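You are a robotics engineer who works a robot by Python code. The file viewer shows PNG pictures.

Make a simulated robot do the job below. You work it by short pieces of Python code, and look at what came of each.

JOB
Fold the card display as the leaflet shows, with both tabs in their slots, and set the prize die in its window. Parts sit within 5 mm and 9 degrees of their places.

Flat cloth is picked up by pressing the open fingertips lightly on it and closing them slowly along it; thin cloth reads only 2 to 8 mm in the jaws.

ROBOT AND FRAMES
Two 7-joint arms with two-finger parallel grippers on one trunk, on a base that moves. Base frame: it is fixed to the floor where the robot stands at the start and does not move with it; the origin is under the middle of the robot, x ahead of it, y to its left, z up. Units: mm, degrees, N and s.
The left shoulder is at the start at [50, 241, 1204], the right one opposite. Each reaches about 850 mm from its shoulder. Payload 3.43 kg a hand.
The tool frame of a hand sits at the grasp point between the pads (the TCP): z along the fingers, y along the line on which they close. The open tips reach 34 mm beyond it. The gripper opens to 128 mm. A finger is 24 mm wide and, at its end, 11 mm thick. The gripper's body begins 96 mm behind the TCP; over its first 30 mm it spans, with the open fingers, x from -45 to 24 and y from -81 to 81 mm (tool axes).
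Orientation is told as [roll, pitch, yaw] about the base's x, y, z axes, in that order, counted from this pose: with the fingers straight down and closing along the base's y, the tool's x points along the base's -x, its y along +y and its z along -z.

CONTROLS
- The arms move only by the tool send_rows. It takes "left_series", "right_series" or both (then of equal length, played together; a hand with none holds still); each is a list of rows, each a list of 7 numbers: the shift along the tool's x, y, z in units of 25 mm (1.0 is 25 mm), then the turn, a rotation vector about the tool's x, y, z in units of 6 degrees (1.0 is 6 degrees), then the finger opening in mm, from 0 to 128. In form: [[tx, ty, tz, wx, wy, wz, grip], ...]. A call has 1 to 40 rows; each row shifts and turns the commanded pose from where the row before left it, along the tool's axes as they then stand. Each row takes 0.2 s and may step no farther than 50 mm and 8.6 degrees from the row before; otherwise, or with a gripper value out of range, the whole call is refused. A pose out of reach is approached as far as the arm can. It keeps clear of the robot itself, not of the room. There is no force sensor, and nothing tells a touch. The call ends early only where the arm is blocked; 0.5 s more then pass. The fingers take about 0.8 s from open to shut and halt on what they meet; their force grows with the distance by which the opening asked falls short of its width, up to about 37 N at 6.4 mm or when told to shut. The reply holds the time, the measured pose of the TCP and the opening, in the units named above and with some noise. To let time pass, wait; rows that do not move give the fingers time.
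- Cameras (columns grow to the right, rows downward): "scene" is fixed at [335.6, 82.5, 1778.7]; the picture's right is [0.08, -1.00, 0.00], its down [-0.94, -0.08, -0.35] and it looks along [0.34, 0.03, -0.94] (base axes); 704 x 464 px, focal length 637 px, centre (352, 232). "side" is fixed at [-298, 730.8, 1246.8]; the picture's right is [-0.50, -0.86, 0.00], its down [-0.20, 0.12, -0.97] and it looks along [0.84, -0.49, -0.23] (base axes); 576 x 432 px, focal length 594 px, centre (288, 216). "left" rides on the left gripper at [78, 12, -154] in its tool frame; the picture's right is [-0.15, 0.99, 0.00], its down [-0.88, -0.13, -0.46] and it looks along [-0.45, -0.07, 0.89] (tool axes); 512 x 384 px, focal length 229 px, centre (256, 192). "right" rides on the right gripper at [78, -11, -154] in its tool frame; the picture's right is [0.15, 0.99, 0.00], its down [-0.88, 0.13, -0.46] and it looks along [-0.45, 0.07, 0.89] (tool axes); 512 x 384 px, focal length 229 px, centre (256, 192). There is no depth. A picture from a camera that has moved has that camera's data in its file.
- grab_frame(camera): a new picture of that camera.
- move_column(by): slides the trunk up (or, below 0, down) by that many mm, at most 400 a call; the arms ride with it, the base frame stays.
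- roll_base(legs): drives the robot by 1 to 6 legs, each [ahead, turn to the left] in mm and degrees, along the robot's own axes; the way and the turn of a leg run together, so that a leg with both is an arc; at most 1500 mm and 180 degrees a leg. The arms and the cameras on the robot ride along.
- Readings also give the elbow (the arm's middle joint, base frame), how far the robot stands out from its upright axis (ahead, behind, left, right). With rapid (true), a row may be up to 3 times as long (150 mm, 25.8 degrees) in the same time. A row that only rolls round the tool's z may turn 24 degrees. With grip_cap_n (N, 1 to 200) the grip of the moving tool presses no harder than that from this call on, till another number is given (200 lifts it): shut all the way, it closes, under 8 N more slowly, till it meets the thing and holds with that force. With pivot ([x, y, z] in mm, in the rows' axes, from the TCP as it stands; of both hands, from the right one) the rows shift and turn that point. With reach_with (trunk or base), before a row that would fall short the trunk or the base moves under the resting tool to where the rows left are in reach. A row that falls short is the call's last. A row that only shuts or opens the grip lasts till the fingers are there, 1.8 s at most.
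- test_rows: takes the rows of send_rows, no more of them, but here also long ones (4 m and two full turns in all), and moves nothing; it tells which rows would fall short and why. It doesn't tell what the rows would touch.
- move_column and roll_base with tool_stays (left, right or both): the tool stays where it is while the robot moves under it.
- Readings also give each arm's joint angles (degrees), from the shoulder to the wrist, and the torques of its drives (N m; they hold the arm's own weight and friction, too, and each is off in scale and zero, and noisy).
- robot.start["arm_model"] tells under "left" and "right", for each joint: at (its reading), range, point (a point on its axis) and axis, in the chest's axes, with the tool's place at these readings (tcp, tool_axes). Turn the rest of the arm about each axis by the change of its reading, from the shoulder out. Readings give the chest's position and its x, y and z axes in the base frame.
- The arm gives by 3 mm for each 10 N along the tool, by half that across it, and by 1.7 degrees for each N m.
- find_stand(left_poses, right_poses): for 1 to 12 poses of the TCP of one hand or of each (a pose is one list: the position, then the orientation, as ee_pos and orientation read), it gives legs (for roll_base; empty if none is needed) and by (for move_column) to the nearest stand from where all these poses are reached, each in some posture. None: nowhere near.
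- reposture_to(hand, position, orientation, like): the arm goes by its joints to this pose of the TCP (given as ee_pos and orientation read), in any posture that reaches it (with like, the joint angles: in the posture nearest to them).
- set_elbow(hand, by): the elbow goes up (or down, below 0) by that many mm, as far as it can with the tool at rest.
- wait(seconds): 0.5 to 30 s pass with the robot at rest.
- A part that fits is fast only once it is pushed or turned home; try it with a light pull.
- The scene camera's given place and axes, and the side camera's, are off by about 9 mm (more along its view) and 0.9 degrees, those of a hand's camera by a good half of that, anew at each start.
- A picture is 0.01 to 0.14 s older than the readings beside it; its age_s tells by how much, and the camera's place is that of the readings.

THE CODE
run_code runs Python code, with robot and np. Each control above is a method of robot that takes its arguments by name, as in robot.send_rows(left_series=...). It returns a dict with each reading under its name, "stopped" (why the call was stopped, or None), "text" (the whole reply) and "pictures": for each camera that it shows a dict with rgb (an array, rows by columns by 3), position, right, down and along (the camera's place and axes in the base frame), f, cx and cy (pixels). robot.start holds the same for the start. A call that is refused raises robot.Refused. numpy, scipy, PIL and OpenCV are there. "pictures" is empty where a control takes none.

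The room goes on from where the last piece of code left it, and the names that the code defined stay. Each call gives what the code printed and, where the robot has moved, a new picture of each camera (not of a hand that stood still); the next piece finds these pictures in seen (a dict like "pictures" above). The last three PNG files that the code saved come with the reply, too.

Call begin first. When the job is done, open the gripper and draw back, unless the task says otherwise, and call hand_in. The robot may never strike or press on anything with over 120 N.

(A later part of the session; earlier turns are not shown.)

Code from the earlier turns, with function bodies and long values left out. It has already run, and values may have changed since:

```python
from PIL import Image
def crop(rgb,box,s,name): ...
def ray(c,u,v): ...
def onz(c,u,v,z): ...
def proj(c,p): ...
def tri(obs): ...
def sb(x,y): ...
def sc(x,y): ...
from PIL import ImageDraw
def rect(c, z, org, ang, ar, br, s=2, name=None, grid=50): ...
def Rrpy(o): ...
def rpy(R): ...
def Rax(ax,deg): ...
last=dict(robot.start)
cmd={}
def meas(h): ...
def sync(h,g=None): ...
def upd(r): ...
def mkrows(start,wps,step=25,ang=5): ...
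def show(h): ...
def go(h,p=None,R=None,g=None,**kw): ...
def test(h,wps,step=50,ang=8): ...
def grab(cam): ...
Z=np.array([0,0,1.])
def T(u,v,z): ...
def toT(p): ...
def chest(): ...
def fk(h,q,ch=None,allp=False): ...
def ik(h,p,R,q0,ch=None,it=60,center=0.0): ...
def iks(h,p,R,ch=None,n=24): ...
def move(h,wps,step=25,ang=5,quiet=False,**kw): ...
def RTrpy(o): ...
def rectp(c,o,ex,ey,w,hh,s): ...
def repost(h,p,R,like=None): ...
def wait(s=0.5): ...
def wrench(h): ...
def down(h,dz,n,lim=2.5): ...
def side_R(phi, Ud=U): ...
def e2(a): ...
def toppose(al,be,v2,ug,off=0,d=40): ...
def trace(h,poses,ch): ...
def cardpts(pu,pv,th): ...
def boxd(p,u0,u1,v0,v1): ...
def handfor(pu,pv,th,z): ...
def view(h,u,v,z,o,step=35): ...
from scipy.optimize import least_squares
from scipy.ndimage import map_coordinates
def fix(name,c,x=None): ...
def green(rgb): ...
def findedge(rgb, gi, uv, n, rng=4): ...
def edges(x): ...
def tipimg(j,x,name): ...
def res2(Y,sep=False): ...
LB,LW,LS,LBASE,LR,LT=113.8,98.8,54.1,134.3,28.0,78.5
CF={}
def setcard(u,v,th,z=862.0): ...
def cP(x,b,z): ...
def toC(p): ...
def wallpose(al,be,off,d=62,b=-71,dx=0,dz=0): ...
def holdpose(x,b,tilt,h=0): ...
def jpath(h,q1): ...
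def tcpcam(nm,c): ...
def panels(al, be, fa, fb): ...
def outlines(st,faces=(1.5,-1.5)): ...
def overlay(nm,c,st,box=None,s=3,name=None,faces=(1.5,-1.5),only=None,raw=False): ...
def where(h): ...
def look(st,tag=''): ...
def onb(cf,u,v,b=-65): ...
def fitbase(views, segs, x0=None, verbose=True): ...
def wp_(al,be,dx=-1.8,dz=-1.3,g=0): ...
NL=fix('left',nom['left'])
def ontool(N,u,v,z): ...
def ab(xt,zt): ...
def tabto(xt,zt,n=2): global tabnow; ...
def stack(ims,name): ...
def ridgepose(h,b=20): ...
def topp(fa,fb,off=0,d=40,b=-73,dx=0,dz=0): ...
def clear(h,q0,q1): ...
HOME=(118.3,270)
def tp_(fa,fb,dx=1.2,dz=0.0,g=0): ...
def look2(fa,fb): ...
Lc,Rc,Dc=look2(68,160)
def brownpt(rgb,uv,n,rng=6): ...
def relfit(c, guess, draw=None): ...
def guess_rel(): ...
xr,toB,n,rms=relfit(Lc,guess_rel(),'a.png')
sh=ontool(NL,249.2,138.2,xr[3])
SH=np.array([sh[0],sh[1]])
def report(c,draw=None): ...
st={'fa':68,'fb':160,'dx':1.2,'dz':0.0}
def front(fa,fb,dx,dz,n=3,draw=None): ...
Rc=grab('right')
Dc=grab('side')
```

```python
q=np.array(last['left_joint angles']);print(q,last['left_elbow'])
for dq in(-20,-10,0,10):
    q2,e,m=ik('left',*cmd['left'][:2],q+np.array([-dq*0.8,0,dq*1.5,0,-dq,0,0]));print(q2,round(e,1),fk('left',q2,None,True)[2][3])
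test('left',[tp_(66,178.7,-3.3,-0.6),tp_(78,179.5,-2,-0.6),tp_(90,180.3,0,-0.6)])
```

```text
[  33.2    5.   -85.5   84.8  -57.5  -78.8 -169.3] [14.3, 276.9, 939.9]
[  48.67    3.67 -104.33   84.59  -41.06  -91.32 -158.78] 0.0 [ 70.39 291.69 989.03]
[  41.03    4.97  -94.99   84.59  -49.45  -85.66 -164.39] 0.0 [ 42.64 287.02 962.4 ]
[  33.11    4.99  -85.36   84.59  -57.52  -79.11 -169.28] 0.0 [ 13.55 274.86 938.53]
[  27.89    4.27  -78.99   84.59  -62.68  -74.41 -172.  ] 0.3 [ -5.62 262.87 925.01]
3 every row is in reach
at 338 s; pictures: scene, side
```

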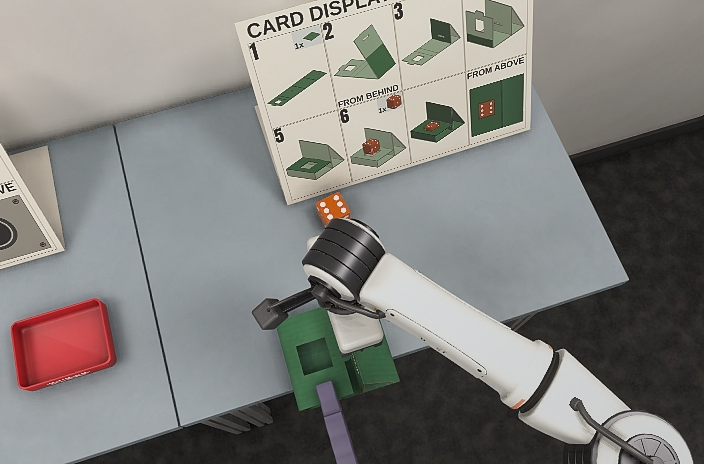

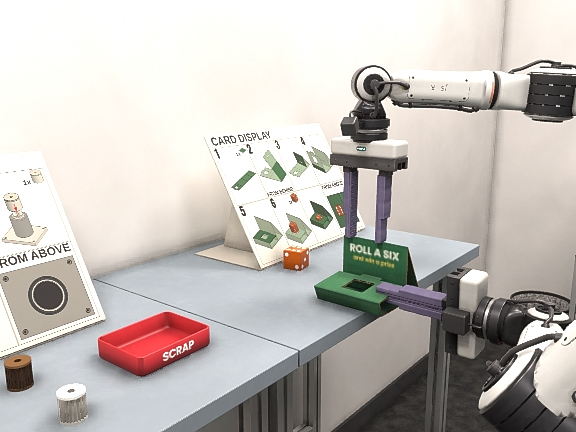

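```python
r=upd(robot.set_elbow(hand='left',by=40));wait(0.6);show('left')
report(grab('left'))
r=front(65,177.2,-3.3,-0.6,n=2,draw='a.png')
```

```text
left pos [402.3 115.  890.2] rpy [-89.9   4.6 111.1] err [ 0.52 -2.35  0.13] [-0.13  0.06 -0.45] grip 1.7 q [  45.5    4.3 -100.5   84.8  -44.7  -88.8 -161.2]
tip [-57.24  32.74] shoulder [-68.21  31.86] crease4 [-146.45   25.55] fb 175.4 fa 64.6 riser 28.3 zpl 5.1 n 60 rms 0.54
cmd {'fa': 65, 'fb': 177.2, 'dx': -3.3, 'dz': -0.6}
tip [-57.21  30.44] shoulder [-68.2   29.84] crease4 [-146.58   25.6 ] fb 176.9 fa 64.4 riser 28.4 zpl 4.9 n 60 rms 0.54
   left [1.4  0.62 0.97] 1.7 [11.46, -1.7, 4.41, 2.27, -1.13, -1.3, -0.05] -162.5
   right [-2.29 -0.83  6.9 ] 49.9 [15.89, 2.92, 1.58, -1.34, -0.88, 0.4, -0.17] -50.7
at 341 s; pictures: scene, side, a.png
```

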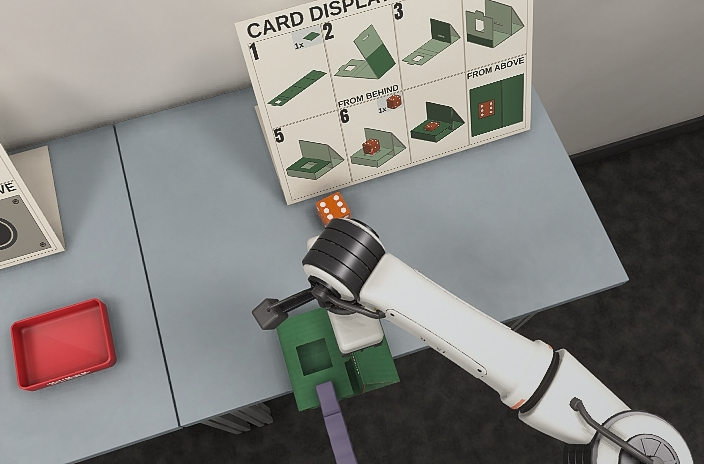

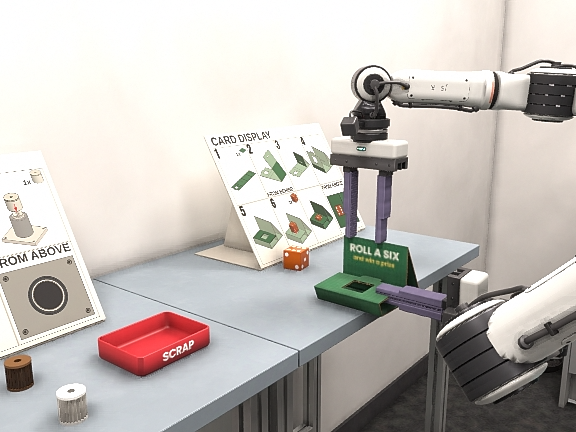

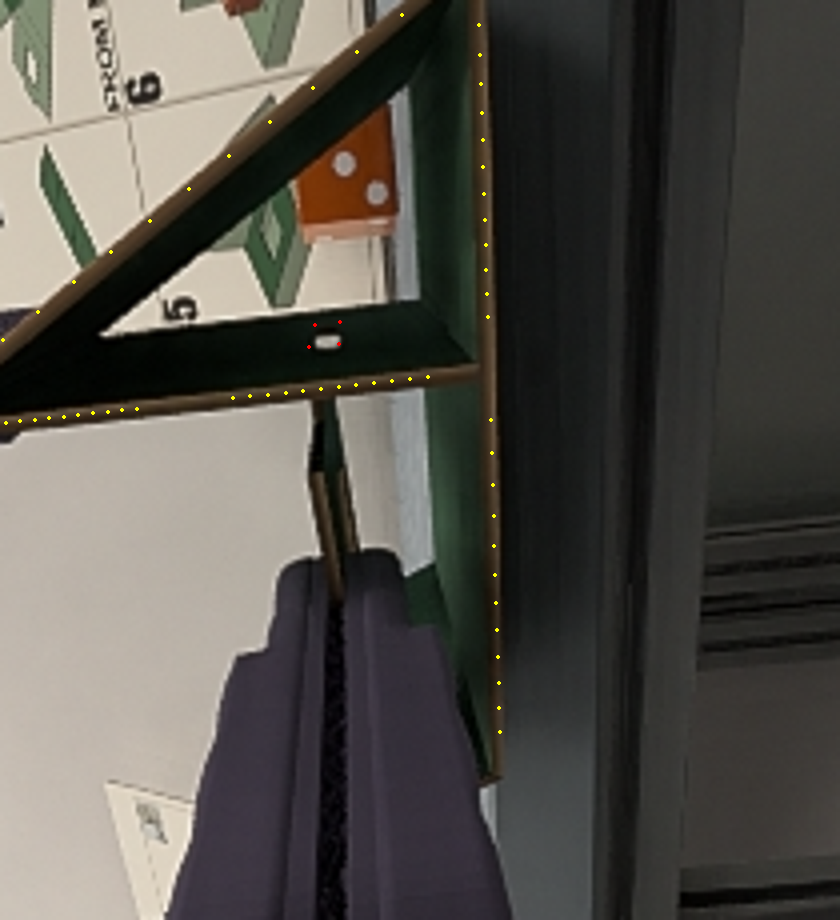

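```python
r=front(66,179.1,-3.3,-0.6,n=2)
Dc=grab('side');crop(Dc['rgb'],(330,250,420,310),10,'c.png')
if 26.5<r[0][1]<28.5:
    r=front(71,179.6,-3.0,-0.6,n=3,draw='a.png')
Rc=grab('right');crop(Rc['rgb'],(170,100,330,190),7,'b.png')
```

```text
cmd {'fa': 66, 'fb': 179.1, 'dx': -3.3, 'dz': -0.6}
tip [-56.88  27.29] shoulder [-67.88  27.1 ] crease4 [-146.37   25.76] fb 179.0 fa 64.9 riser 28.5 zpl 4.8 n 60 rms 0.58
   left [ 2.7  -1.37  1.16] 1.7 [11.49, -2.67, 4.43, 2.6, -1.24, -1.24, -0.05] -164.2
   right [-2.33 -0.92  6.9 ] 49.9 [15.86, 2.72, 1.6, -1.52, -0.93, 0.31, -0.13] -50.8
cmd {'fa': 71, 'fb': 179.6, 'dx': -3.0, 'dz': -0.6}
tip [-55.68  27.43] shoulder [-66.67  27.29] crease4 [-145.17   26.25] fb 179.2 fa 67.5 riser 28.4 zpl 4.8 n 60 rms 0.59
   left [ 0.07 -0.17  1.73] 1.7 [12.01, -3.34, 4.56, 2.2, -1.42, -0.94, -0.04] -164.5
   right [-2.2  -0.86  6.9 ] 49.9 [15.81, 2.85, 1.65, -1.57, -0.75, 0.34, -0.11] -50.8
at 344 s; pictures: scene, side, c.png, a.png, b.png
```

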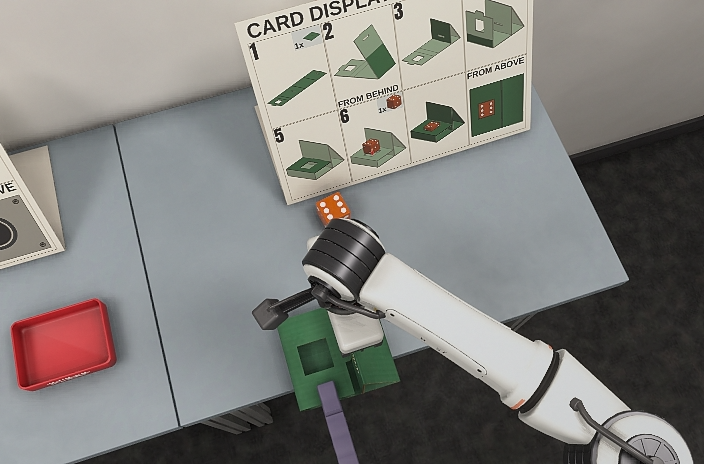

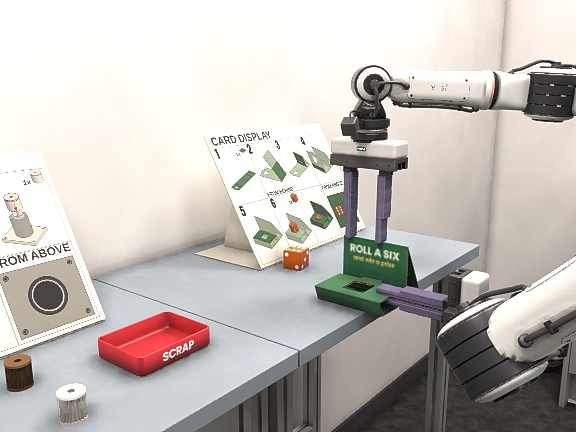

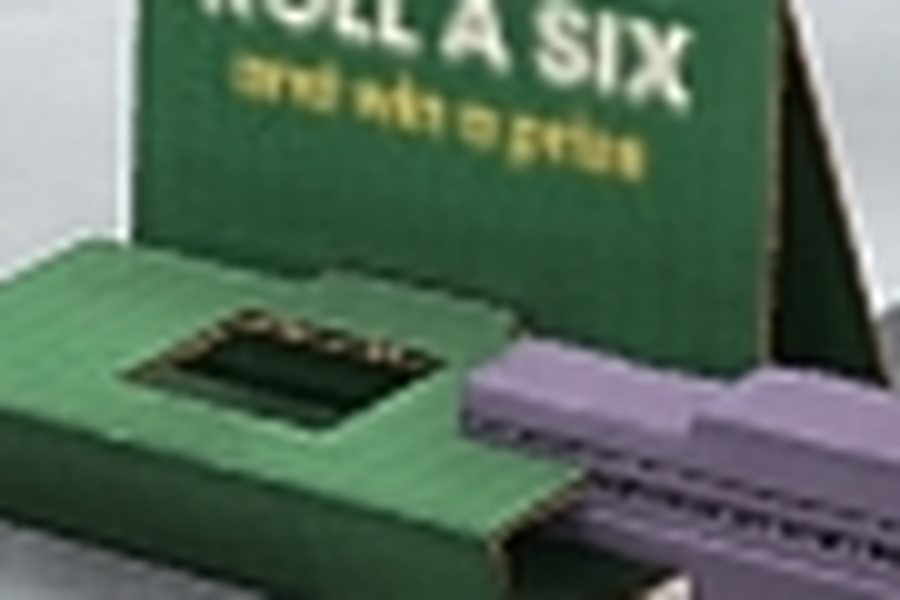

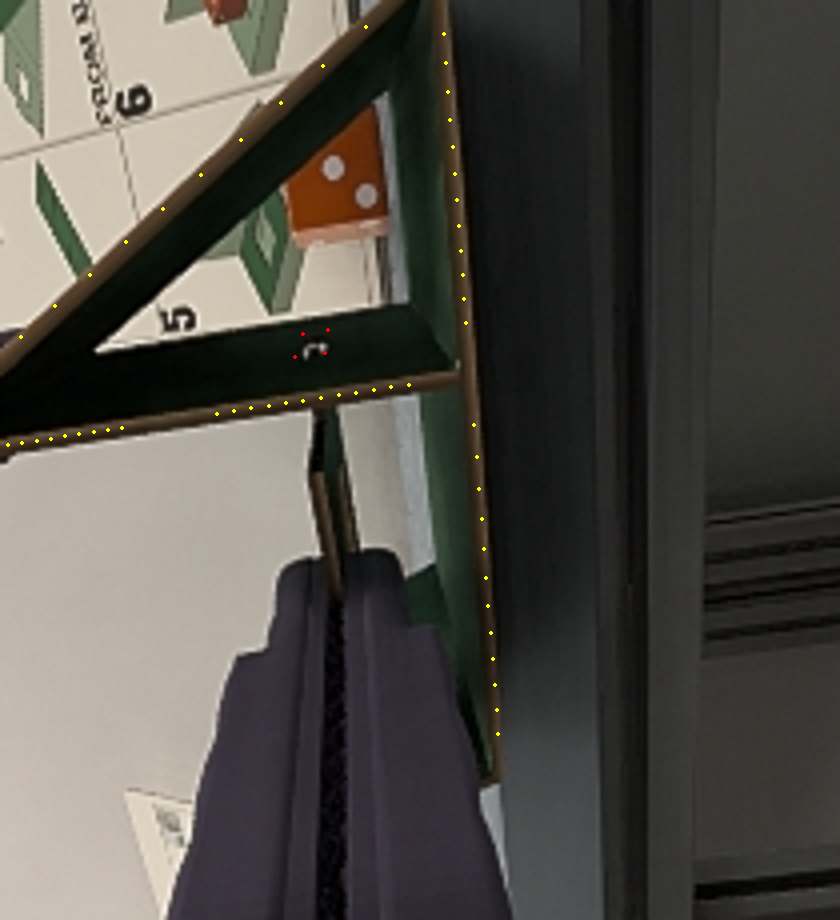

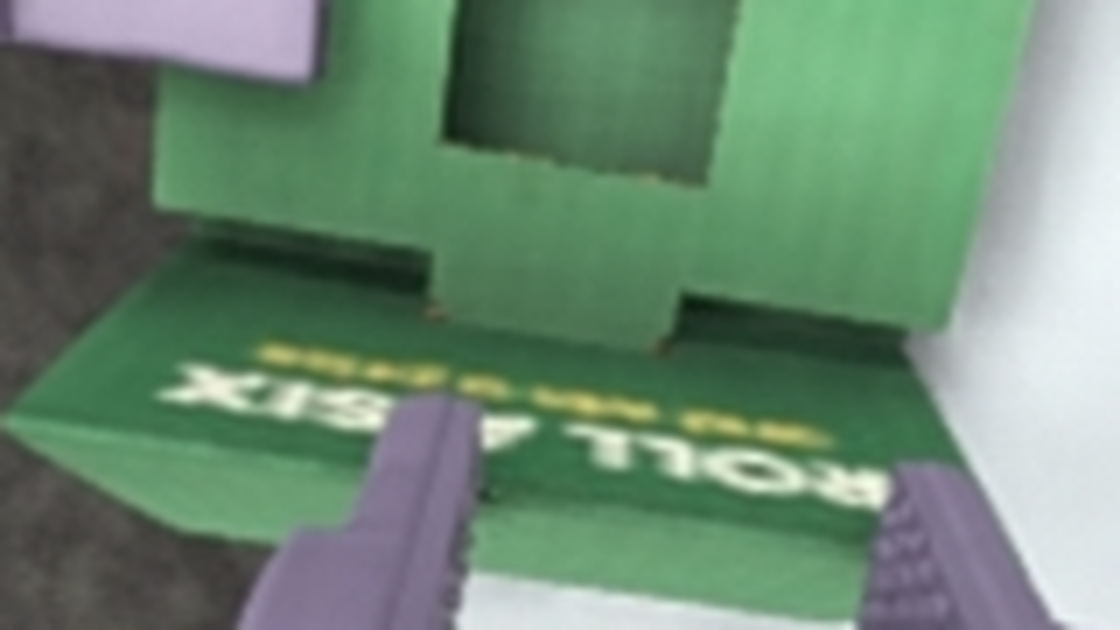

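```python
r=front(80,180.3,-2.5,-0.6,n=4)
if r[0][0]>-53: r=front(88,180.5,-1.5,-0.6,n=4,draw='a.png')
Rc=grab('right');crop(Rc['rgb'],(170,100,330,190),7,'b.png')
```

```text
cmd {'fa': 80, 'fb': 180.3, 'dx': -2.5, 'dz': -0.6}
tip [-52.21  27.27] shoulder [-63.21  27.28] crease4 [-141.71   27.41] fb 180.1 fa 74.9 riser 28.4 zpl 4.8 n 60 rms 0.59
   left [-0.68  0.19 -0.25] 1.7 [12.01, -5.07, 4.3, 3.1, -1.63, -0.27, -0.05] -165.4
   right [-2.2  -0.32  6.8 ] 49.9 [15.87, 2.13, 1.97, -1.23, -0.59, 0.22, -0.1] -50.9
cmd {'fa': 88, 'fb': 180.5, 'dx': -1.5, 'dz': -0.6}
tip [-50.04  27.31] shoulder [-61.04  27.38] crease4 [-139.53   27.82] fb 180.3 fa 79.3 riser 28.3 zpl 4.8 n 60 rms 0.59
   left [-1.62 -0.19  0.58] 1.7 [11.19, -6.1, 3.76, 3.38, -1.34, 0.49, 0.03] -165.5
   right [-1.67 -0.32  6.7 ] 49.9 [15.99, 1.45, 2.12, -1.06, -0.23, 0.1, 0.02] -51.1
at 347 s; pictures: scene, left, side, a.png, b.png
```

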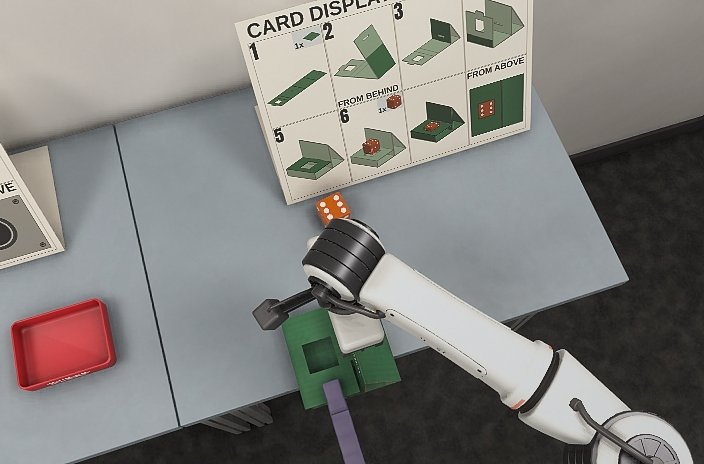

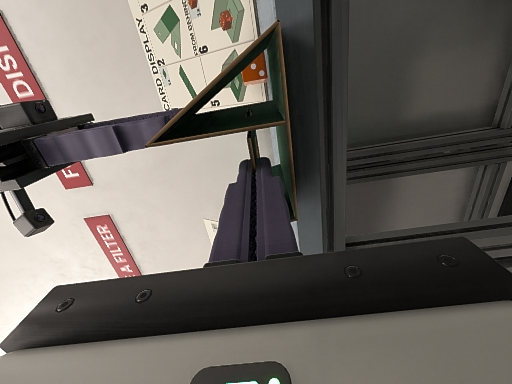

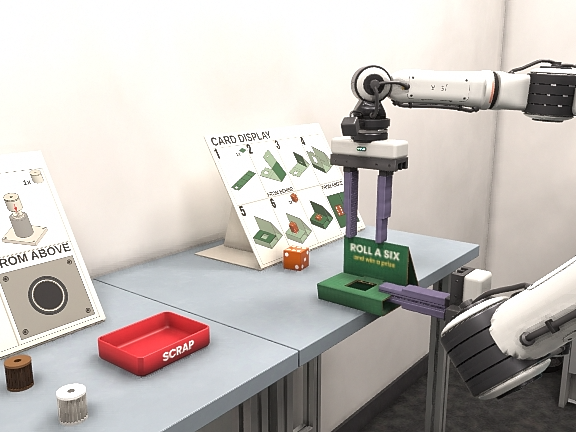

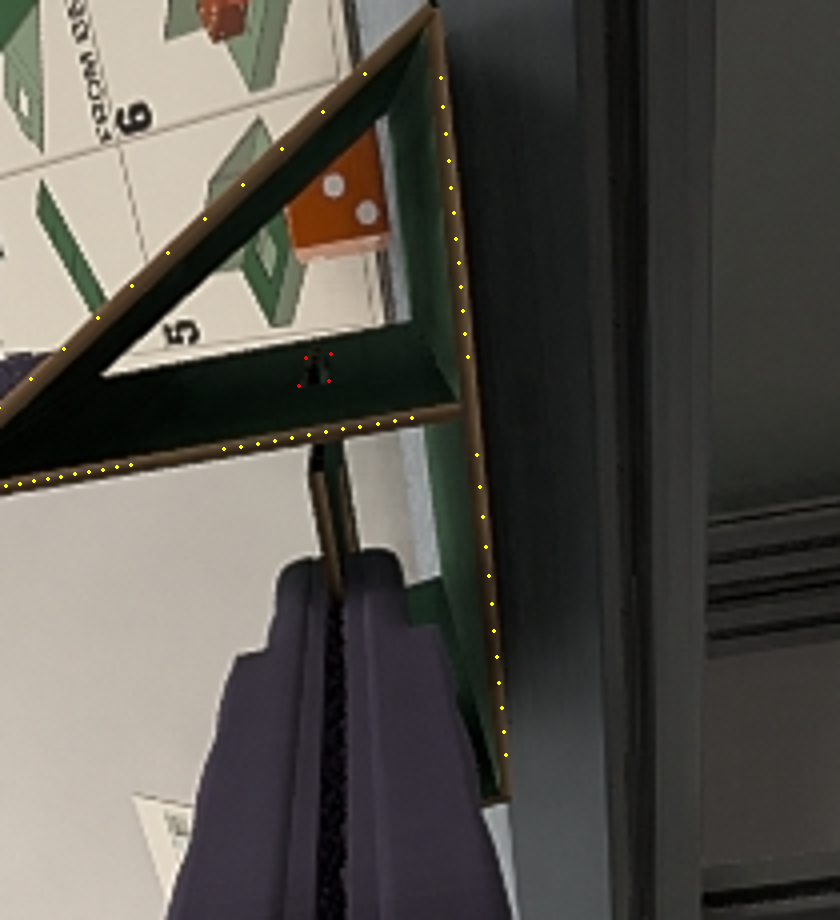

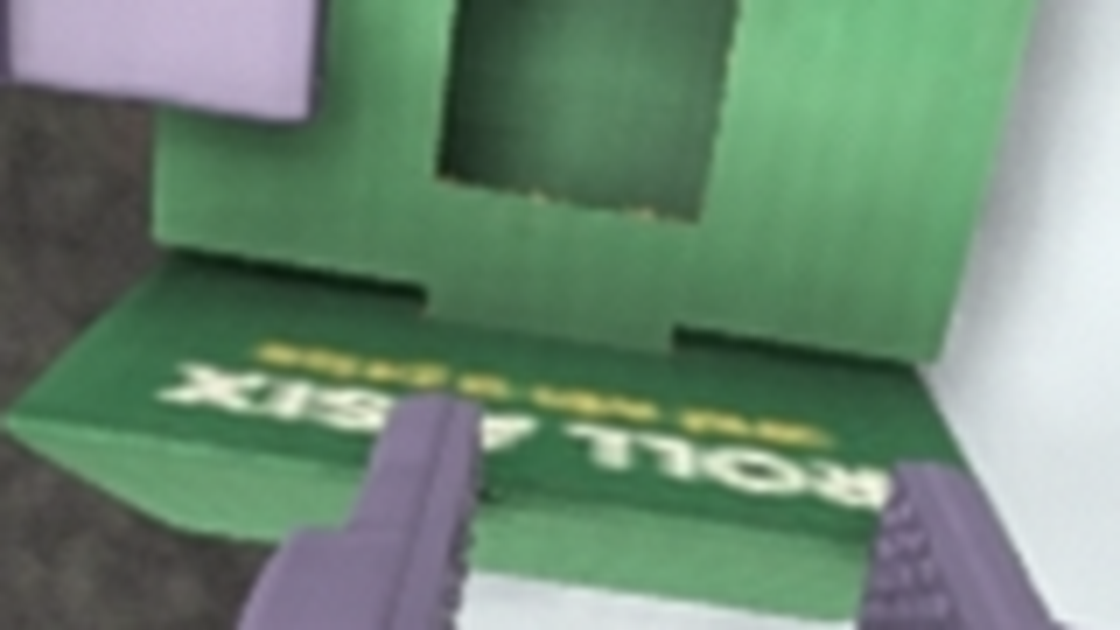

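```python
for dx in(1.0,3.0,4.5,6.0,7.0):
    r=front(90,180.4,dx,-0.4,n=2,draw='a.png')
    if r[0][0]>-45.0:break
Rc=grab('right');crop(Rc['rgb'],(170,100,330,190),7,'b.png')
```

```text
cmd {'fa': 90, 'fb': 180.4, 'dx': 1.0, 'dz': -0.4}
tip [-42.36  27.44] shoulder [-53.36  27.48] crease4 [-131.86   27.76] fb 180.2 fa 95.0 riser 27.9 zpl 8.6 n 41 rms 0.68
   left [-2.65  0.03  0.69] 1.7 [12.04, -7.33, 3.89, 4.2, -1.75, 0.97, 0.04] -165.7
   right [ 0.05 -1.43  6.1 ] 49.9 [15.69, -0.69, 2.93, -0.8, 0.4, -0.13, 0.08] -51.3
at 348 s; pictures: scene, side, a.png, b.png
```

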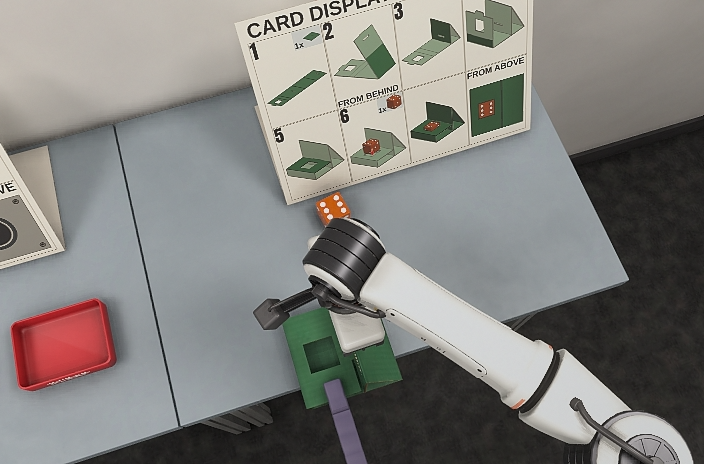

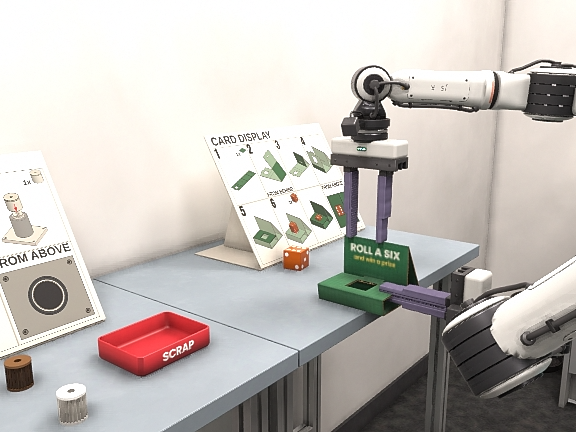

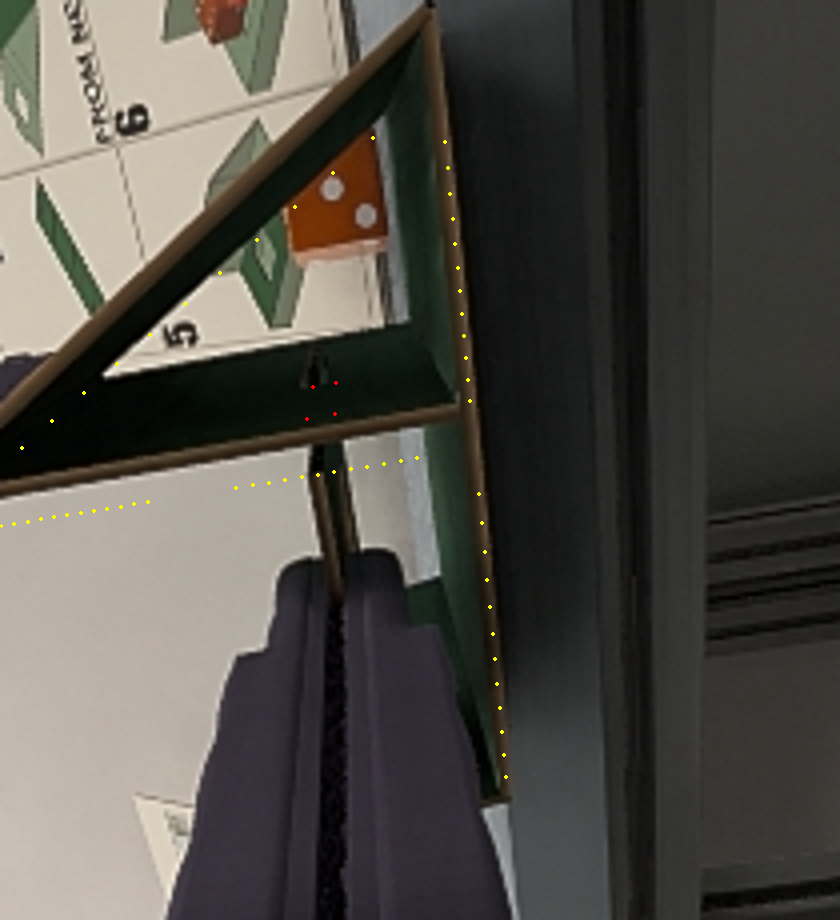

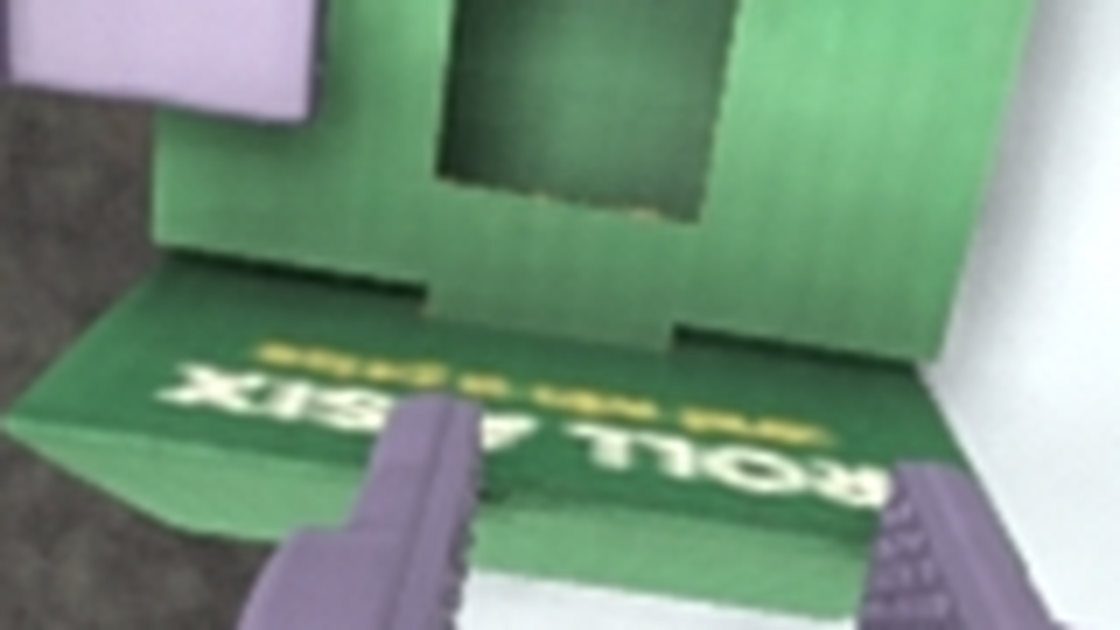

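```python
xg=[96.0,27.0,-0.3,5]
def guess_rel(): return xg
c=grab('left');xg=list(relfit(c,xg)[0]);print(xg);report(c,'a.png')
for dx in(2.5,4.0,5.5):
    r=front(90,180.4,dx,-0.4,n=2,draw='a.png')
    xg=list(relfit(grab('left'),xg)[0])
    if r[0][0]>-45.0:break
Rc=grab('right');crop(Rc['rgb'],(170,100,330,190),7,'b.png')
```

```text
[np.float64(97.49519799385695), np.float64(27.058613724602928), np.float64(-0.5359422616788565), np.float64(4.597181434539877)]
tip [-49.91  26.95] shoulder [-60.91  27.05] crease4 [-139.41   27.79] fb 180.5 fa 79.6 riser 28.3 zpl 4.6 n 60 rms 0.60
cmd {'fa': 90, 'fb': 180.4, 'dx': 2.5, 'dz': -0.4}
tip [-49.76  26.61] shoulder [-60.76  26.75] crease4 [-139.25   27.74] fb 180.7 fa 79.9 riser 28.2 zpl 4.5 n 60 rms 0.61
   left [-4.36  0.86  0.79] 1.7 [11.74, -8.21, 3.51, 4.36, -1.72, 1.08, 0.03] -165.9
   right [ 0.47 -1.17  6.1 ] 49.9 [16.71, -1.12, 3.42, -0.5, 0.6, -0.3, 0.14] -51.4
cmd {'fa': 90, 'fb': 180.4, 'dx': 4.0, 'dz': -0.4}
tip [-49.69  26.47] shoulder [-60.69  26.63] crease4 [-139.18   27.76] fb 180.8 fa 80.0 riser 28.2 zpl 4.4 n 60 rms 0.62
   left [-4.89  0.05 -1.31] 1.7 [12.43, -8.28, 3.65, 4.6, -1.79, 1.44, 0.08] -165.9
   right [0.65 0.38 6.  ] 49.9 [16.5, -1.58, 3.68, -0.25, 0.94, -0.33, 0.06] -51.4
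cmd {'fa': 90, 'fb': 180.4, 'dx': 5.5, 'dz': -0.4}
tip [-48.63  26.72] shoulder [-59.63  26.86] crease4 [-138.13   27.89] fb 180.8 fa 82.2 riser 28.2 zpl 4.3 n 60 rms 0.62
   left [-4.48 -0.27 -0.01] 1.7 [12.49, -8.86, 3.81, 4.55, -2.01, 1.49, 0.04] -166.0
   right [0.99 0.67 6.  ] 49.9 [16.43, -2.06, 3.76, -0.3, 1.08, -0.34, 0.06] -51.4
at 352 s; pictures: scene, left, side, a.png, b.png
```

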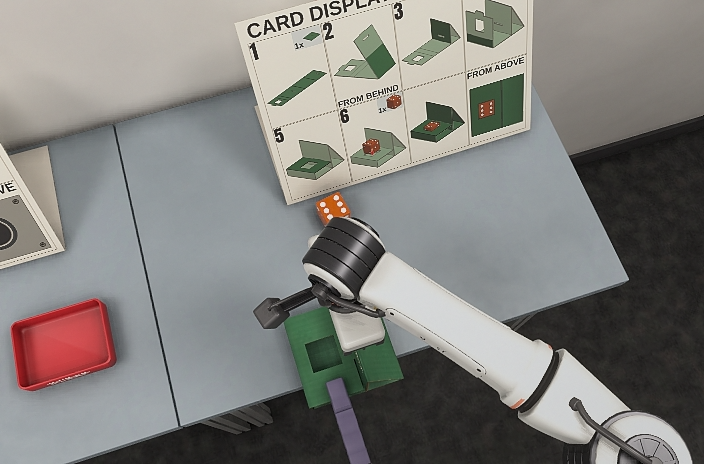

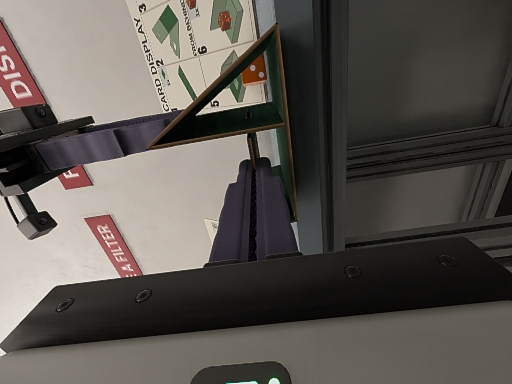

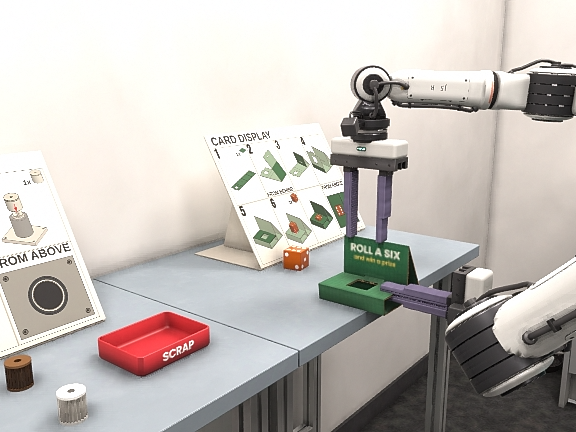

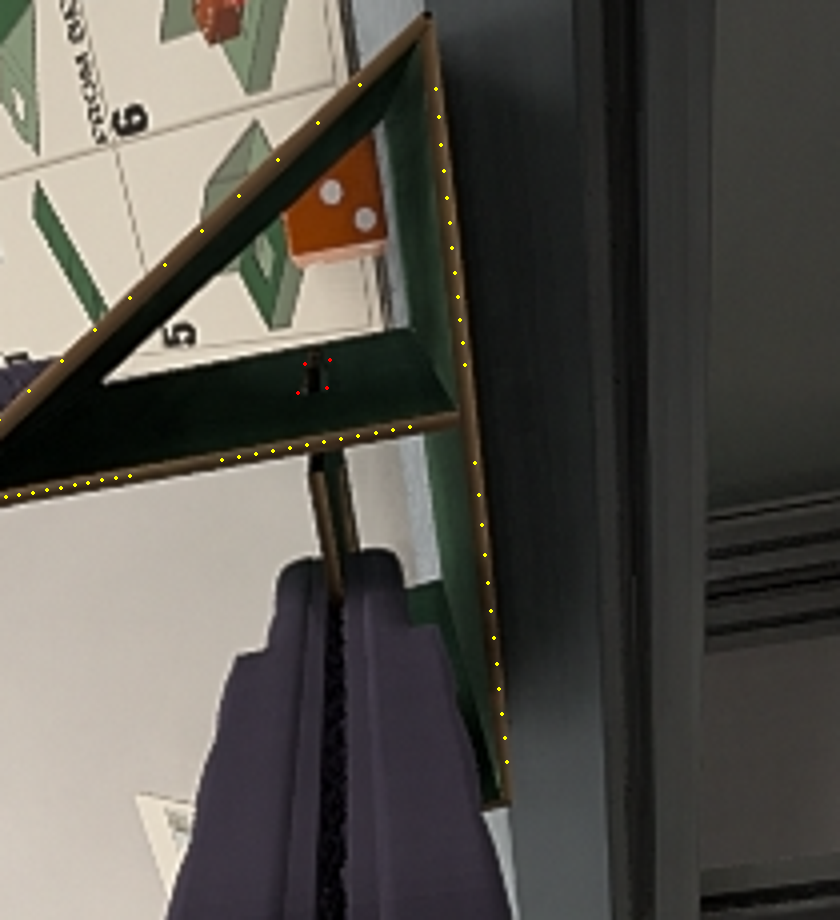

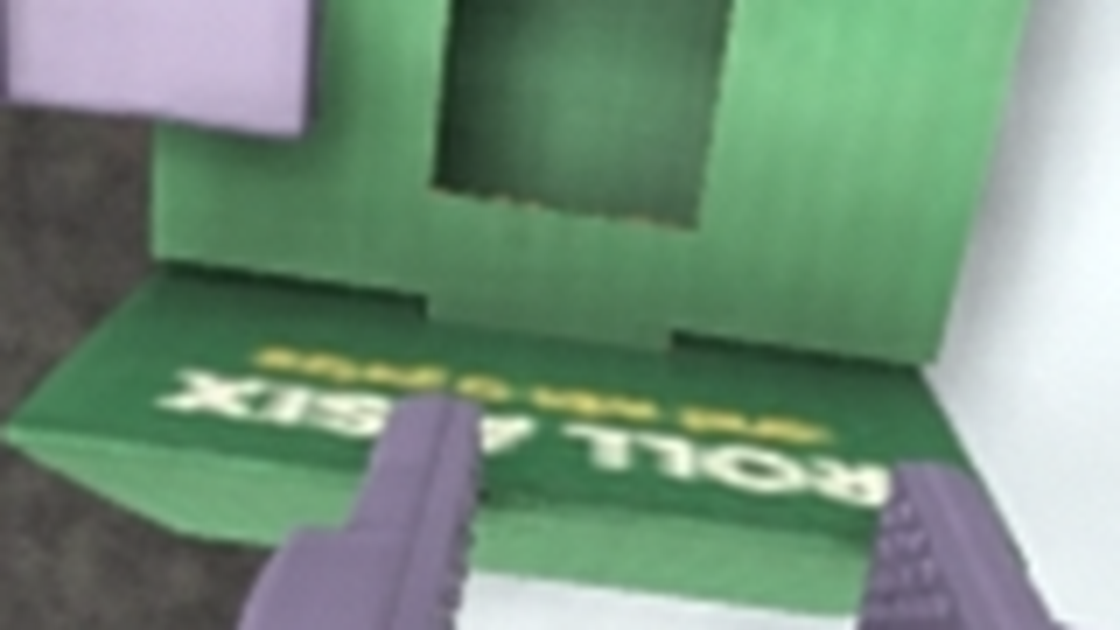

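```python
prev=-48.6
for dx in(7.0,8.5,10.0,11.0,12.0):
    r=front(90,180.1,dx,-0.2,n=2,draw='a.png')
    xg=list(relfit(grab('left'),xg)[0])
    if r[0][0]>-44.9:break
Rc=grab('right');crop(Rc['rgb'],(170,100,330,190),7,'b.png')
```

```text
cmd {'fa': 90, 'fb': 180.1, 'dx': 7.0, 'dz': -0.2}
tip [-48.04  26.81] shoulder [-59.04  26.95] crease4 [-137.54   27.95] fb 180.7 fa 83.4 riser 28.1 zpl 4.2 n 60 rms 0.65
   left [-4.36  0.27 -0.23] 1.7 [12.77, -8.99, 3.68, 4.71, -2.12, 1.59, 0.05] -166.1
   right [1.21 0.69 6.  ] 49.9 [16.37, -2.05, 3.79, -0.26, 1.21, -0.37, 0.06] -51.4
cmd {'fa': 90, 'fb': 180.1, 'dx': 8.5, 'dz': -0.2}
tip [-46.91  26.81] shoulder [-57.9   26.95] crease4 [-136.4    28.01] fb 180.8 fa 85.7 riser 28.1 zpl 4.3 n 60 rms 0.64
   left [-4.1   1.19  0.07] 1.7 [12.9, -9.3, 3.56, 5.21, -2.18, 1.76, 0.02] -166.1
   right [1.71 1.14 5.6 ] 49.9 [16.13, -2.47, 4.01, 0.02, 1.36, -0.44, 0.05] -51.4
cmd {'fa': 90, 'fb': 180.1, 'dx': 10.0, 'dz': -0.2}
tip [-46.14  26.77] shoulder [-57.14  26.93] crease4 [-135.63   28.06] fb 180.8 fa 87.3 riser 28.1 zpl 4.0 n 60 rms 0.67
   left [-4.26 -0.31 -0.93] 1.7 [12.52, -9.65, 3.57, 5.15, -2.2, 1.89, 0.02] -166.1
   right [1.84 1.2  5.6 ] 49.8 [16.23, -2.65, 4.05, 0.04, 1.43, -0.46, 0.05] -51.3
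cmd {'fa': 90, 'fb': 180.1, 'dx': 11.0, 'dz': -0.2}
tip [-46.01  26.73] shoulder [-57.01  26.89] crease4 [-135.5    28.05] fb 180.8 fa 87.6 riser 28.1 zpl 4.0 n 60 rms 0.67
   left [-4.94 -0.33 -0.93] 1.7 [12.67, -9.56, 3.48, 4.82, -2.19, 1.92, 0.02] -166.1
   right [1.97 1.25 5.6 ] 49.8 [15.97, -2.87, 4.2, 0.22, 1.45, -0.48, 0.04] -51.3
cmd {'fa': 90, 'fb': 180.1, 'dx': 12.0, 'dz': -0.2}
tip [-45.28  26.7 ] shoulder [-56.28  26.86] crease4 [-134.77   28.02] fb 180.8 fa 89.0 riser 28.0 zpl 4.0 n 60 rms 0.70
   left [-4.39 -0.19 -1.83] 1.7 [12.89, -9.31, 3.63, 5.2, -2.24, 2.01, 0.02] -166.1
   right [2.19 1.27 5.6 ] 49.8 [16.03, -3.12, 4.34, 0.24, 1.55, -0.51, 0.05] -51.3
at 358 s; pictures: scene, left, side, a.png, b.png
```

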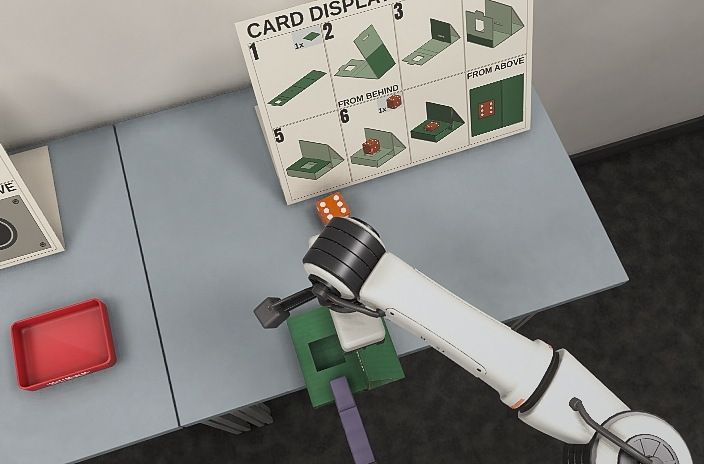

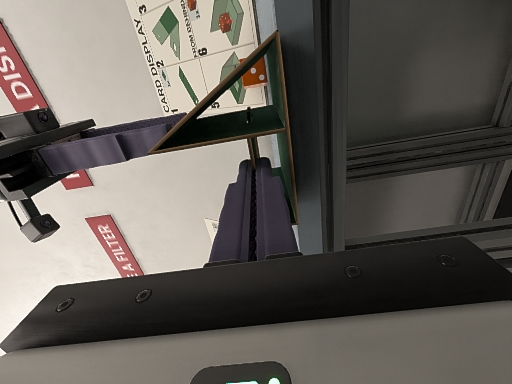

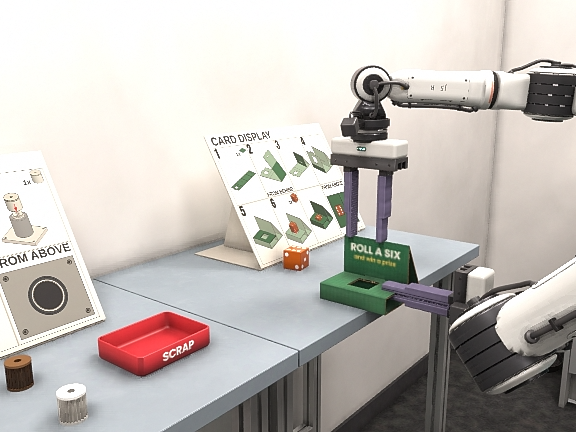

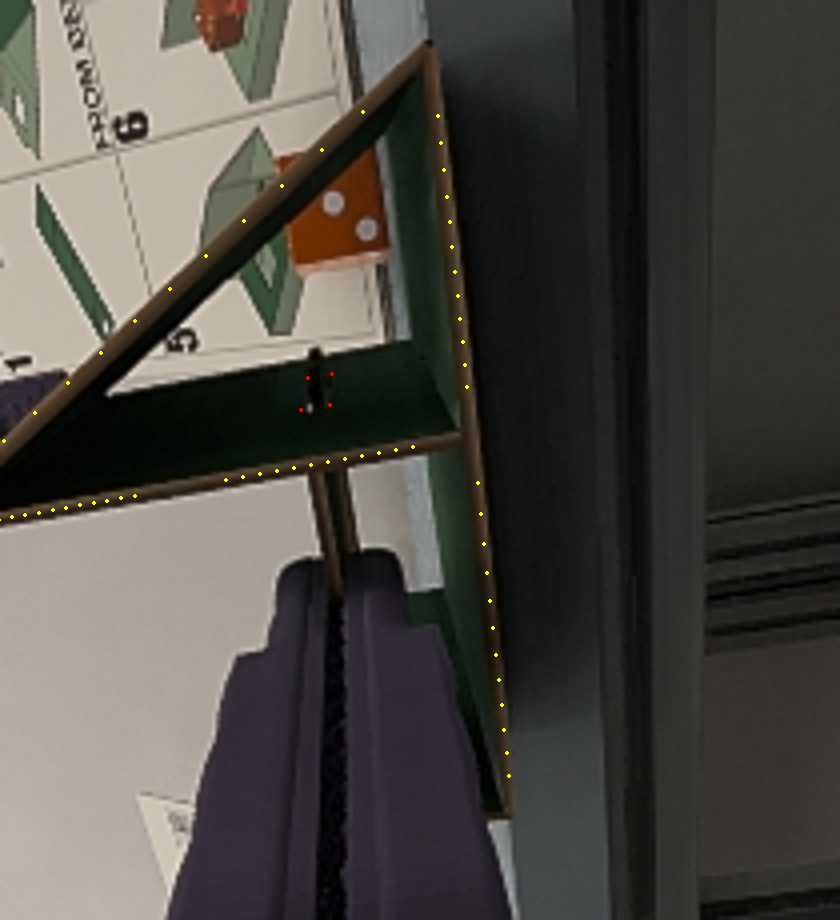

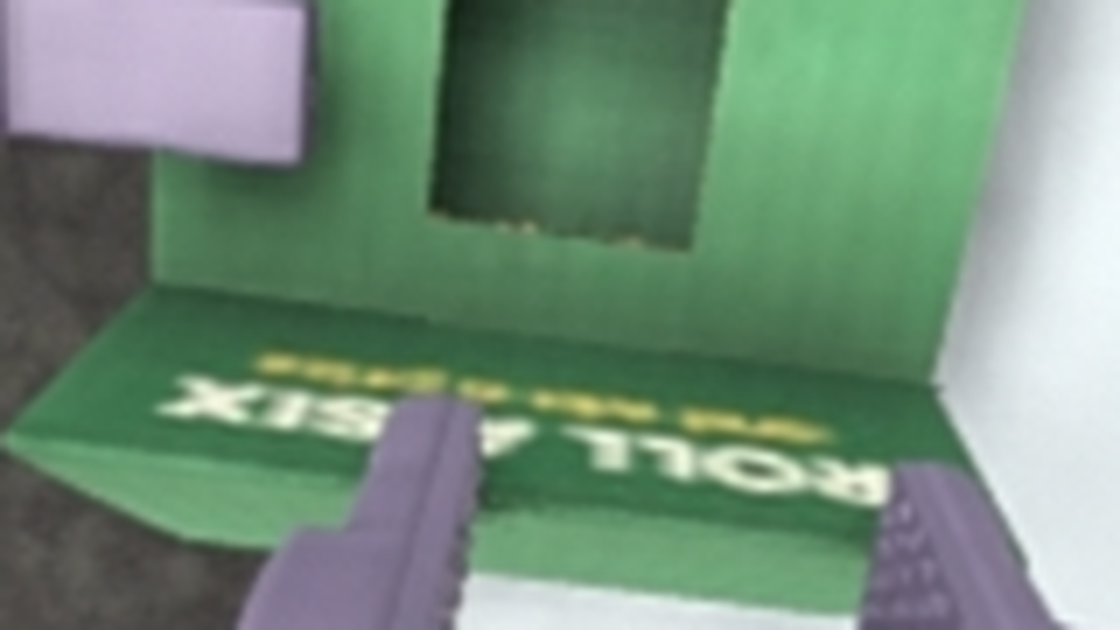

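```python
r=front(90,180.0,13.5,-0.2,n=2)
r=front(90,180.0,8.0,-0.2,n=4)
p,R=cmd['left'][:2]
move('left',[(p,R,g) for g in(4,8,12)],grip_cap_n=200);wait(2.0);show('left')
Lc=grab('left');crop(Lc['rgb'],(170,20,380,250),4,'a.png')
Rc=grab('right');crop(Rc['rgb'],(170,100,330,190),7,'b.png')
```

```text
cmd {'fa': 90, 'fb': 180.0, 'dx': 13.5, 'dz': -0.2}
tip [-45.3   26.82] shoulder [-56.3   26.96] crease4 [-134.79   27.93] fb 180.7 fa 89.0 riser 27.9 zpl 4.0 n 60 rms 0.69
   left [-5.74  0.72 -2.4 ] 1.7 [12.34, -10.46, 3.6, 5.41, -2.15, 2.07, 0.14] -166.1
   right [ 3.29 -0.02  5.6 ] 49.8 [15.8, -3.43, 4.23, 0.37, 1.74, -0.54, 0.05] -51.3
cmd {'fa': 90, 'fb': 180.0, 'dx': 8.0, 'dz': -0.2}
tip [-45.26  27.38] shoulder [-56.26  27.45] crease4 [-134.75   28.01] fb 180.4 fa 89.1 riser 28.0 zpl 4.4 n 60 rms 0.69
   left [-1.8   1.12 -0.1 ] 1.7 [12.53, -6.59, 3.62, 4.24, -1.77, 0.88, 0.09] -165.7
   right [ 2.31 -0.6   7.1 ] 49.9 [16.38, -2.73, 3.93, 0.04, 1.16, -0.54, -0.13] -50.8
left pos [410.4  97.2 890. ] rpy [-90.2   0.1 111.6] err [0.08 1.49 0.2 ] [-0.02 -0.22  0.06] grip 11.2 q [  45.4    0.1 -100.8   80.4  -44.   -89.4 -165.5]
left pos [410.9  97.1 889.6] rpy [-90.2   0.1 111.6] err [ 0.58  1.39 -0.2 ] [-0.02 -0.22  0.06] grip 11.2 q [  45.4    0.  -100.8   80.2  -44.   -89.3 -165.5]
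at 365 s; pictures: scene, left, side, a.png, b.png
```

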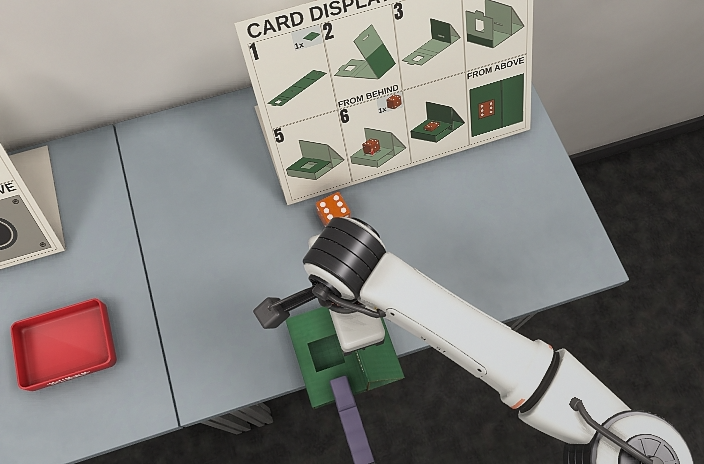

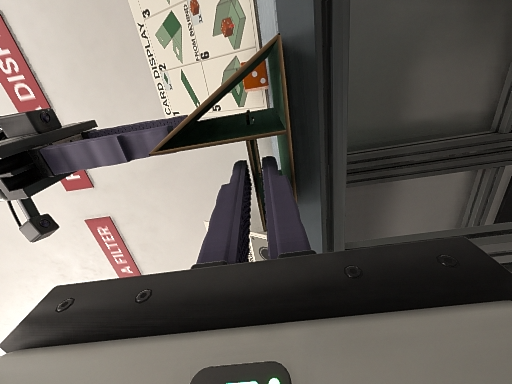

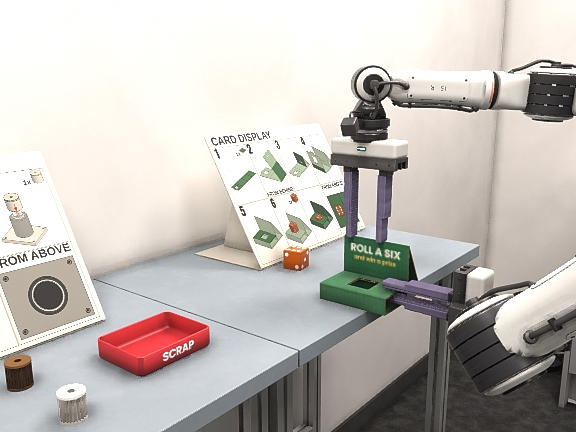

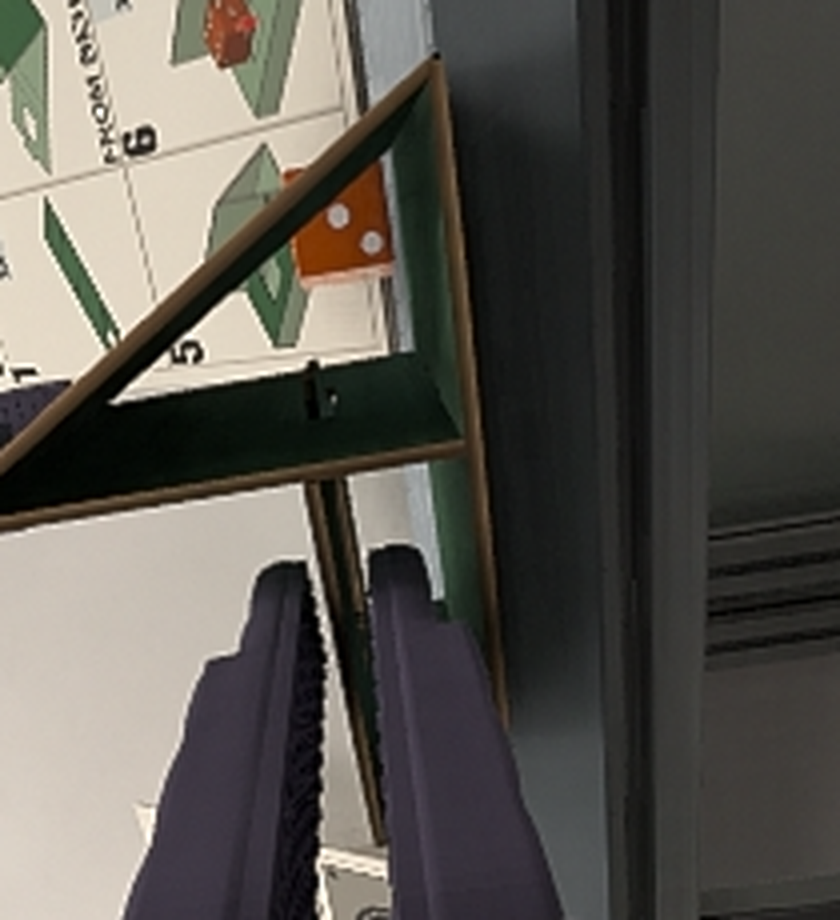

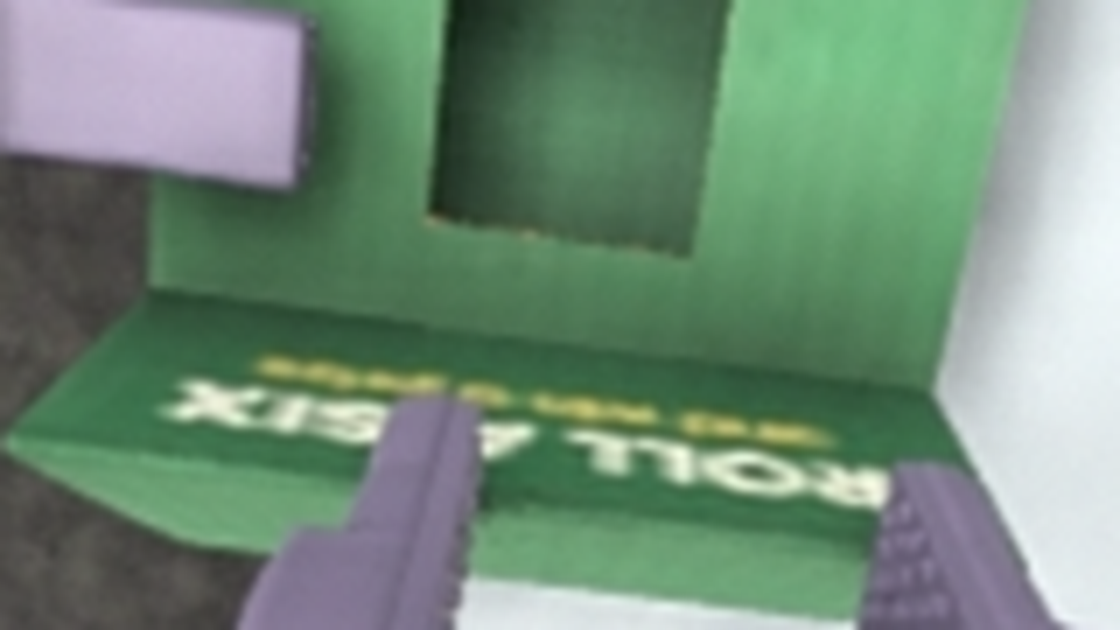

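```python
go('left',cmd['left'][0]-CF['U']*55,step=7)
go('right',cmd['right'][0]+Z*12,step=2,quiet=True)
go('right',cP(-94,0,190),g=128,step=15)
wait(2.0)
Lc=grab('left');crop(Lc['rgb'],(170,20,380,250),4,'a.png')
Rc=grab('right');Dc=grab('side')
TOPE=[(-131,65,-60,65,29.6,0,1),(-131,-65,-60,-65,29.6,0,-1),(-115.3,-16,-115.3,16,29.6,1,0),(-72.3,-16,-72.3,16,29.6,-1,0),(-110,21.5,-78,21.5,29.6,0,-1),(-110,-21.5,-78,-21.5,29.6,0,1),(-135.5,-60,-135.5,60,29.6,-1,0)]
x=fitbase([('right',Rc)],TOPE[:2]+TOPE[-1:],x0=np.array(CF['par'][:3])+[1,-5,0.5]);setcard(*x)
overlay('right',Rc,HOME+(90,180),(170,70,350,250),4,'b.png',faces=(-1.5,),raw=True)
overlay('side',Dc,HOME+(90,180),(300,220,440,330),5,'c.png',faces=(-1.5,),raw=True)
```

```text
left pos [358.1  76.  889.2] rpy [-90.1   0.  111.7] err [-1.06  0.48 -0.6 ] [ 0.04 -0.09  0.16] grip 11.2 q [  42.7    0.5 -104.7   87.6  -46.4  -97.5 -167.8]
right pos [ 474.5  130.5 1054.1] rpy [  0.2   0.  -68.3] err [-0.16 -1.04  2.1 ] [ 0.07 -0.19  0.16] grip 127.6 q [ 98.4   5.5 -87.   48.  -86.4  98.4 -45.8]
fit [ 487.02 -156.5    -0.76] was [ 487.02 -154.95   -1.06] n 64 rms 0.22
at 371 s; pictures: scene, right, left, side, a.png, b.png, c.png
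```

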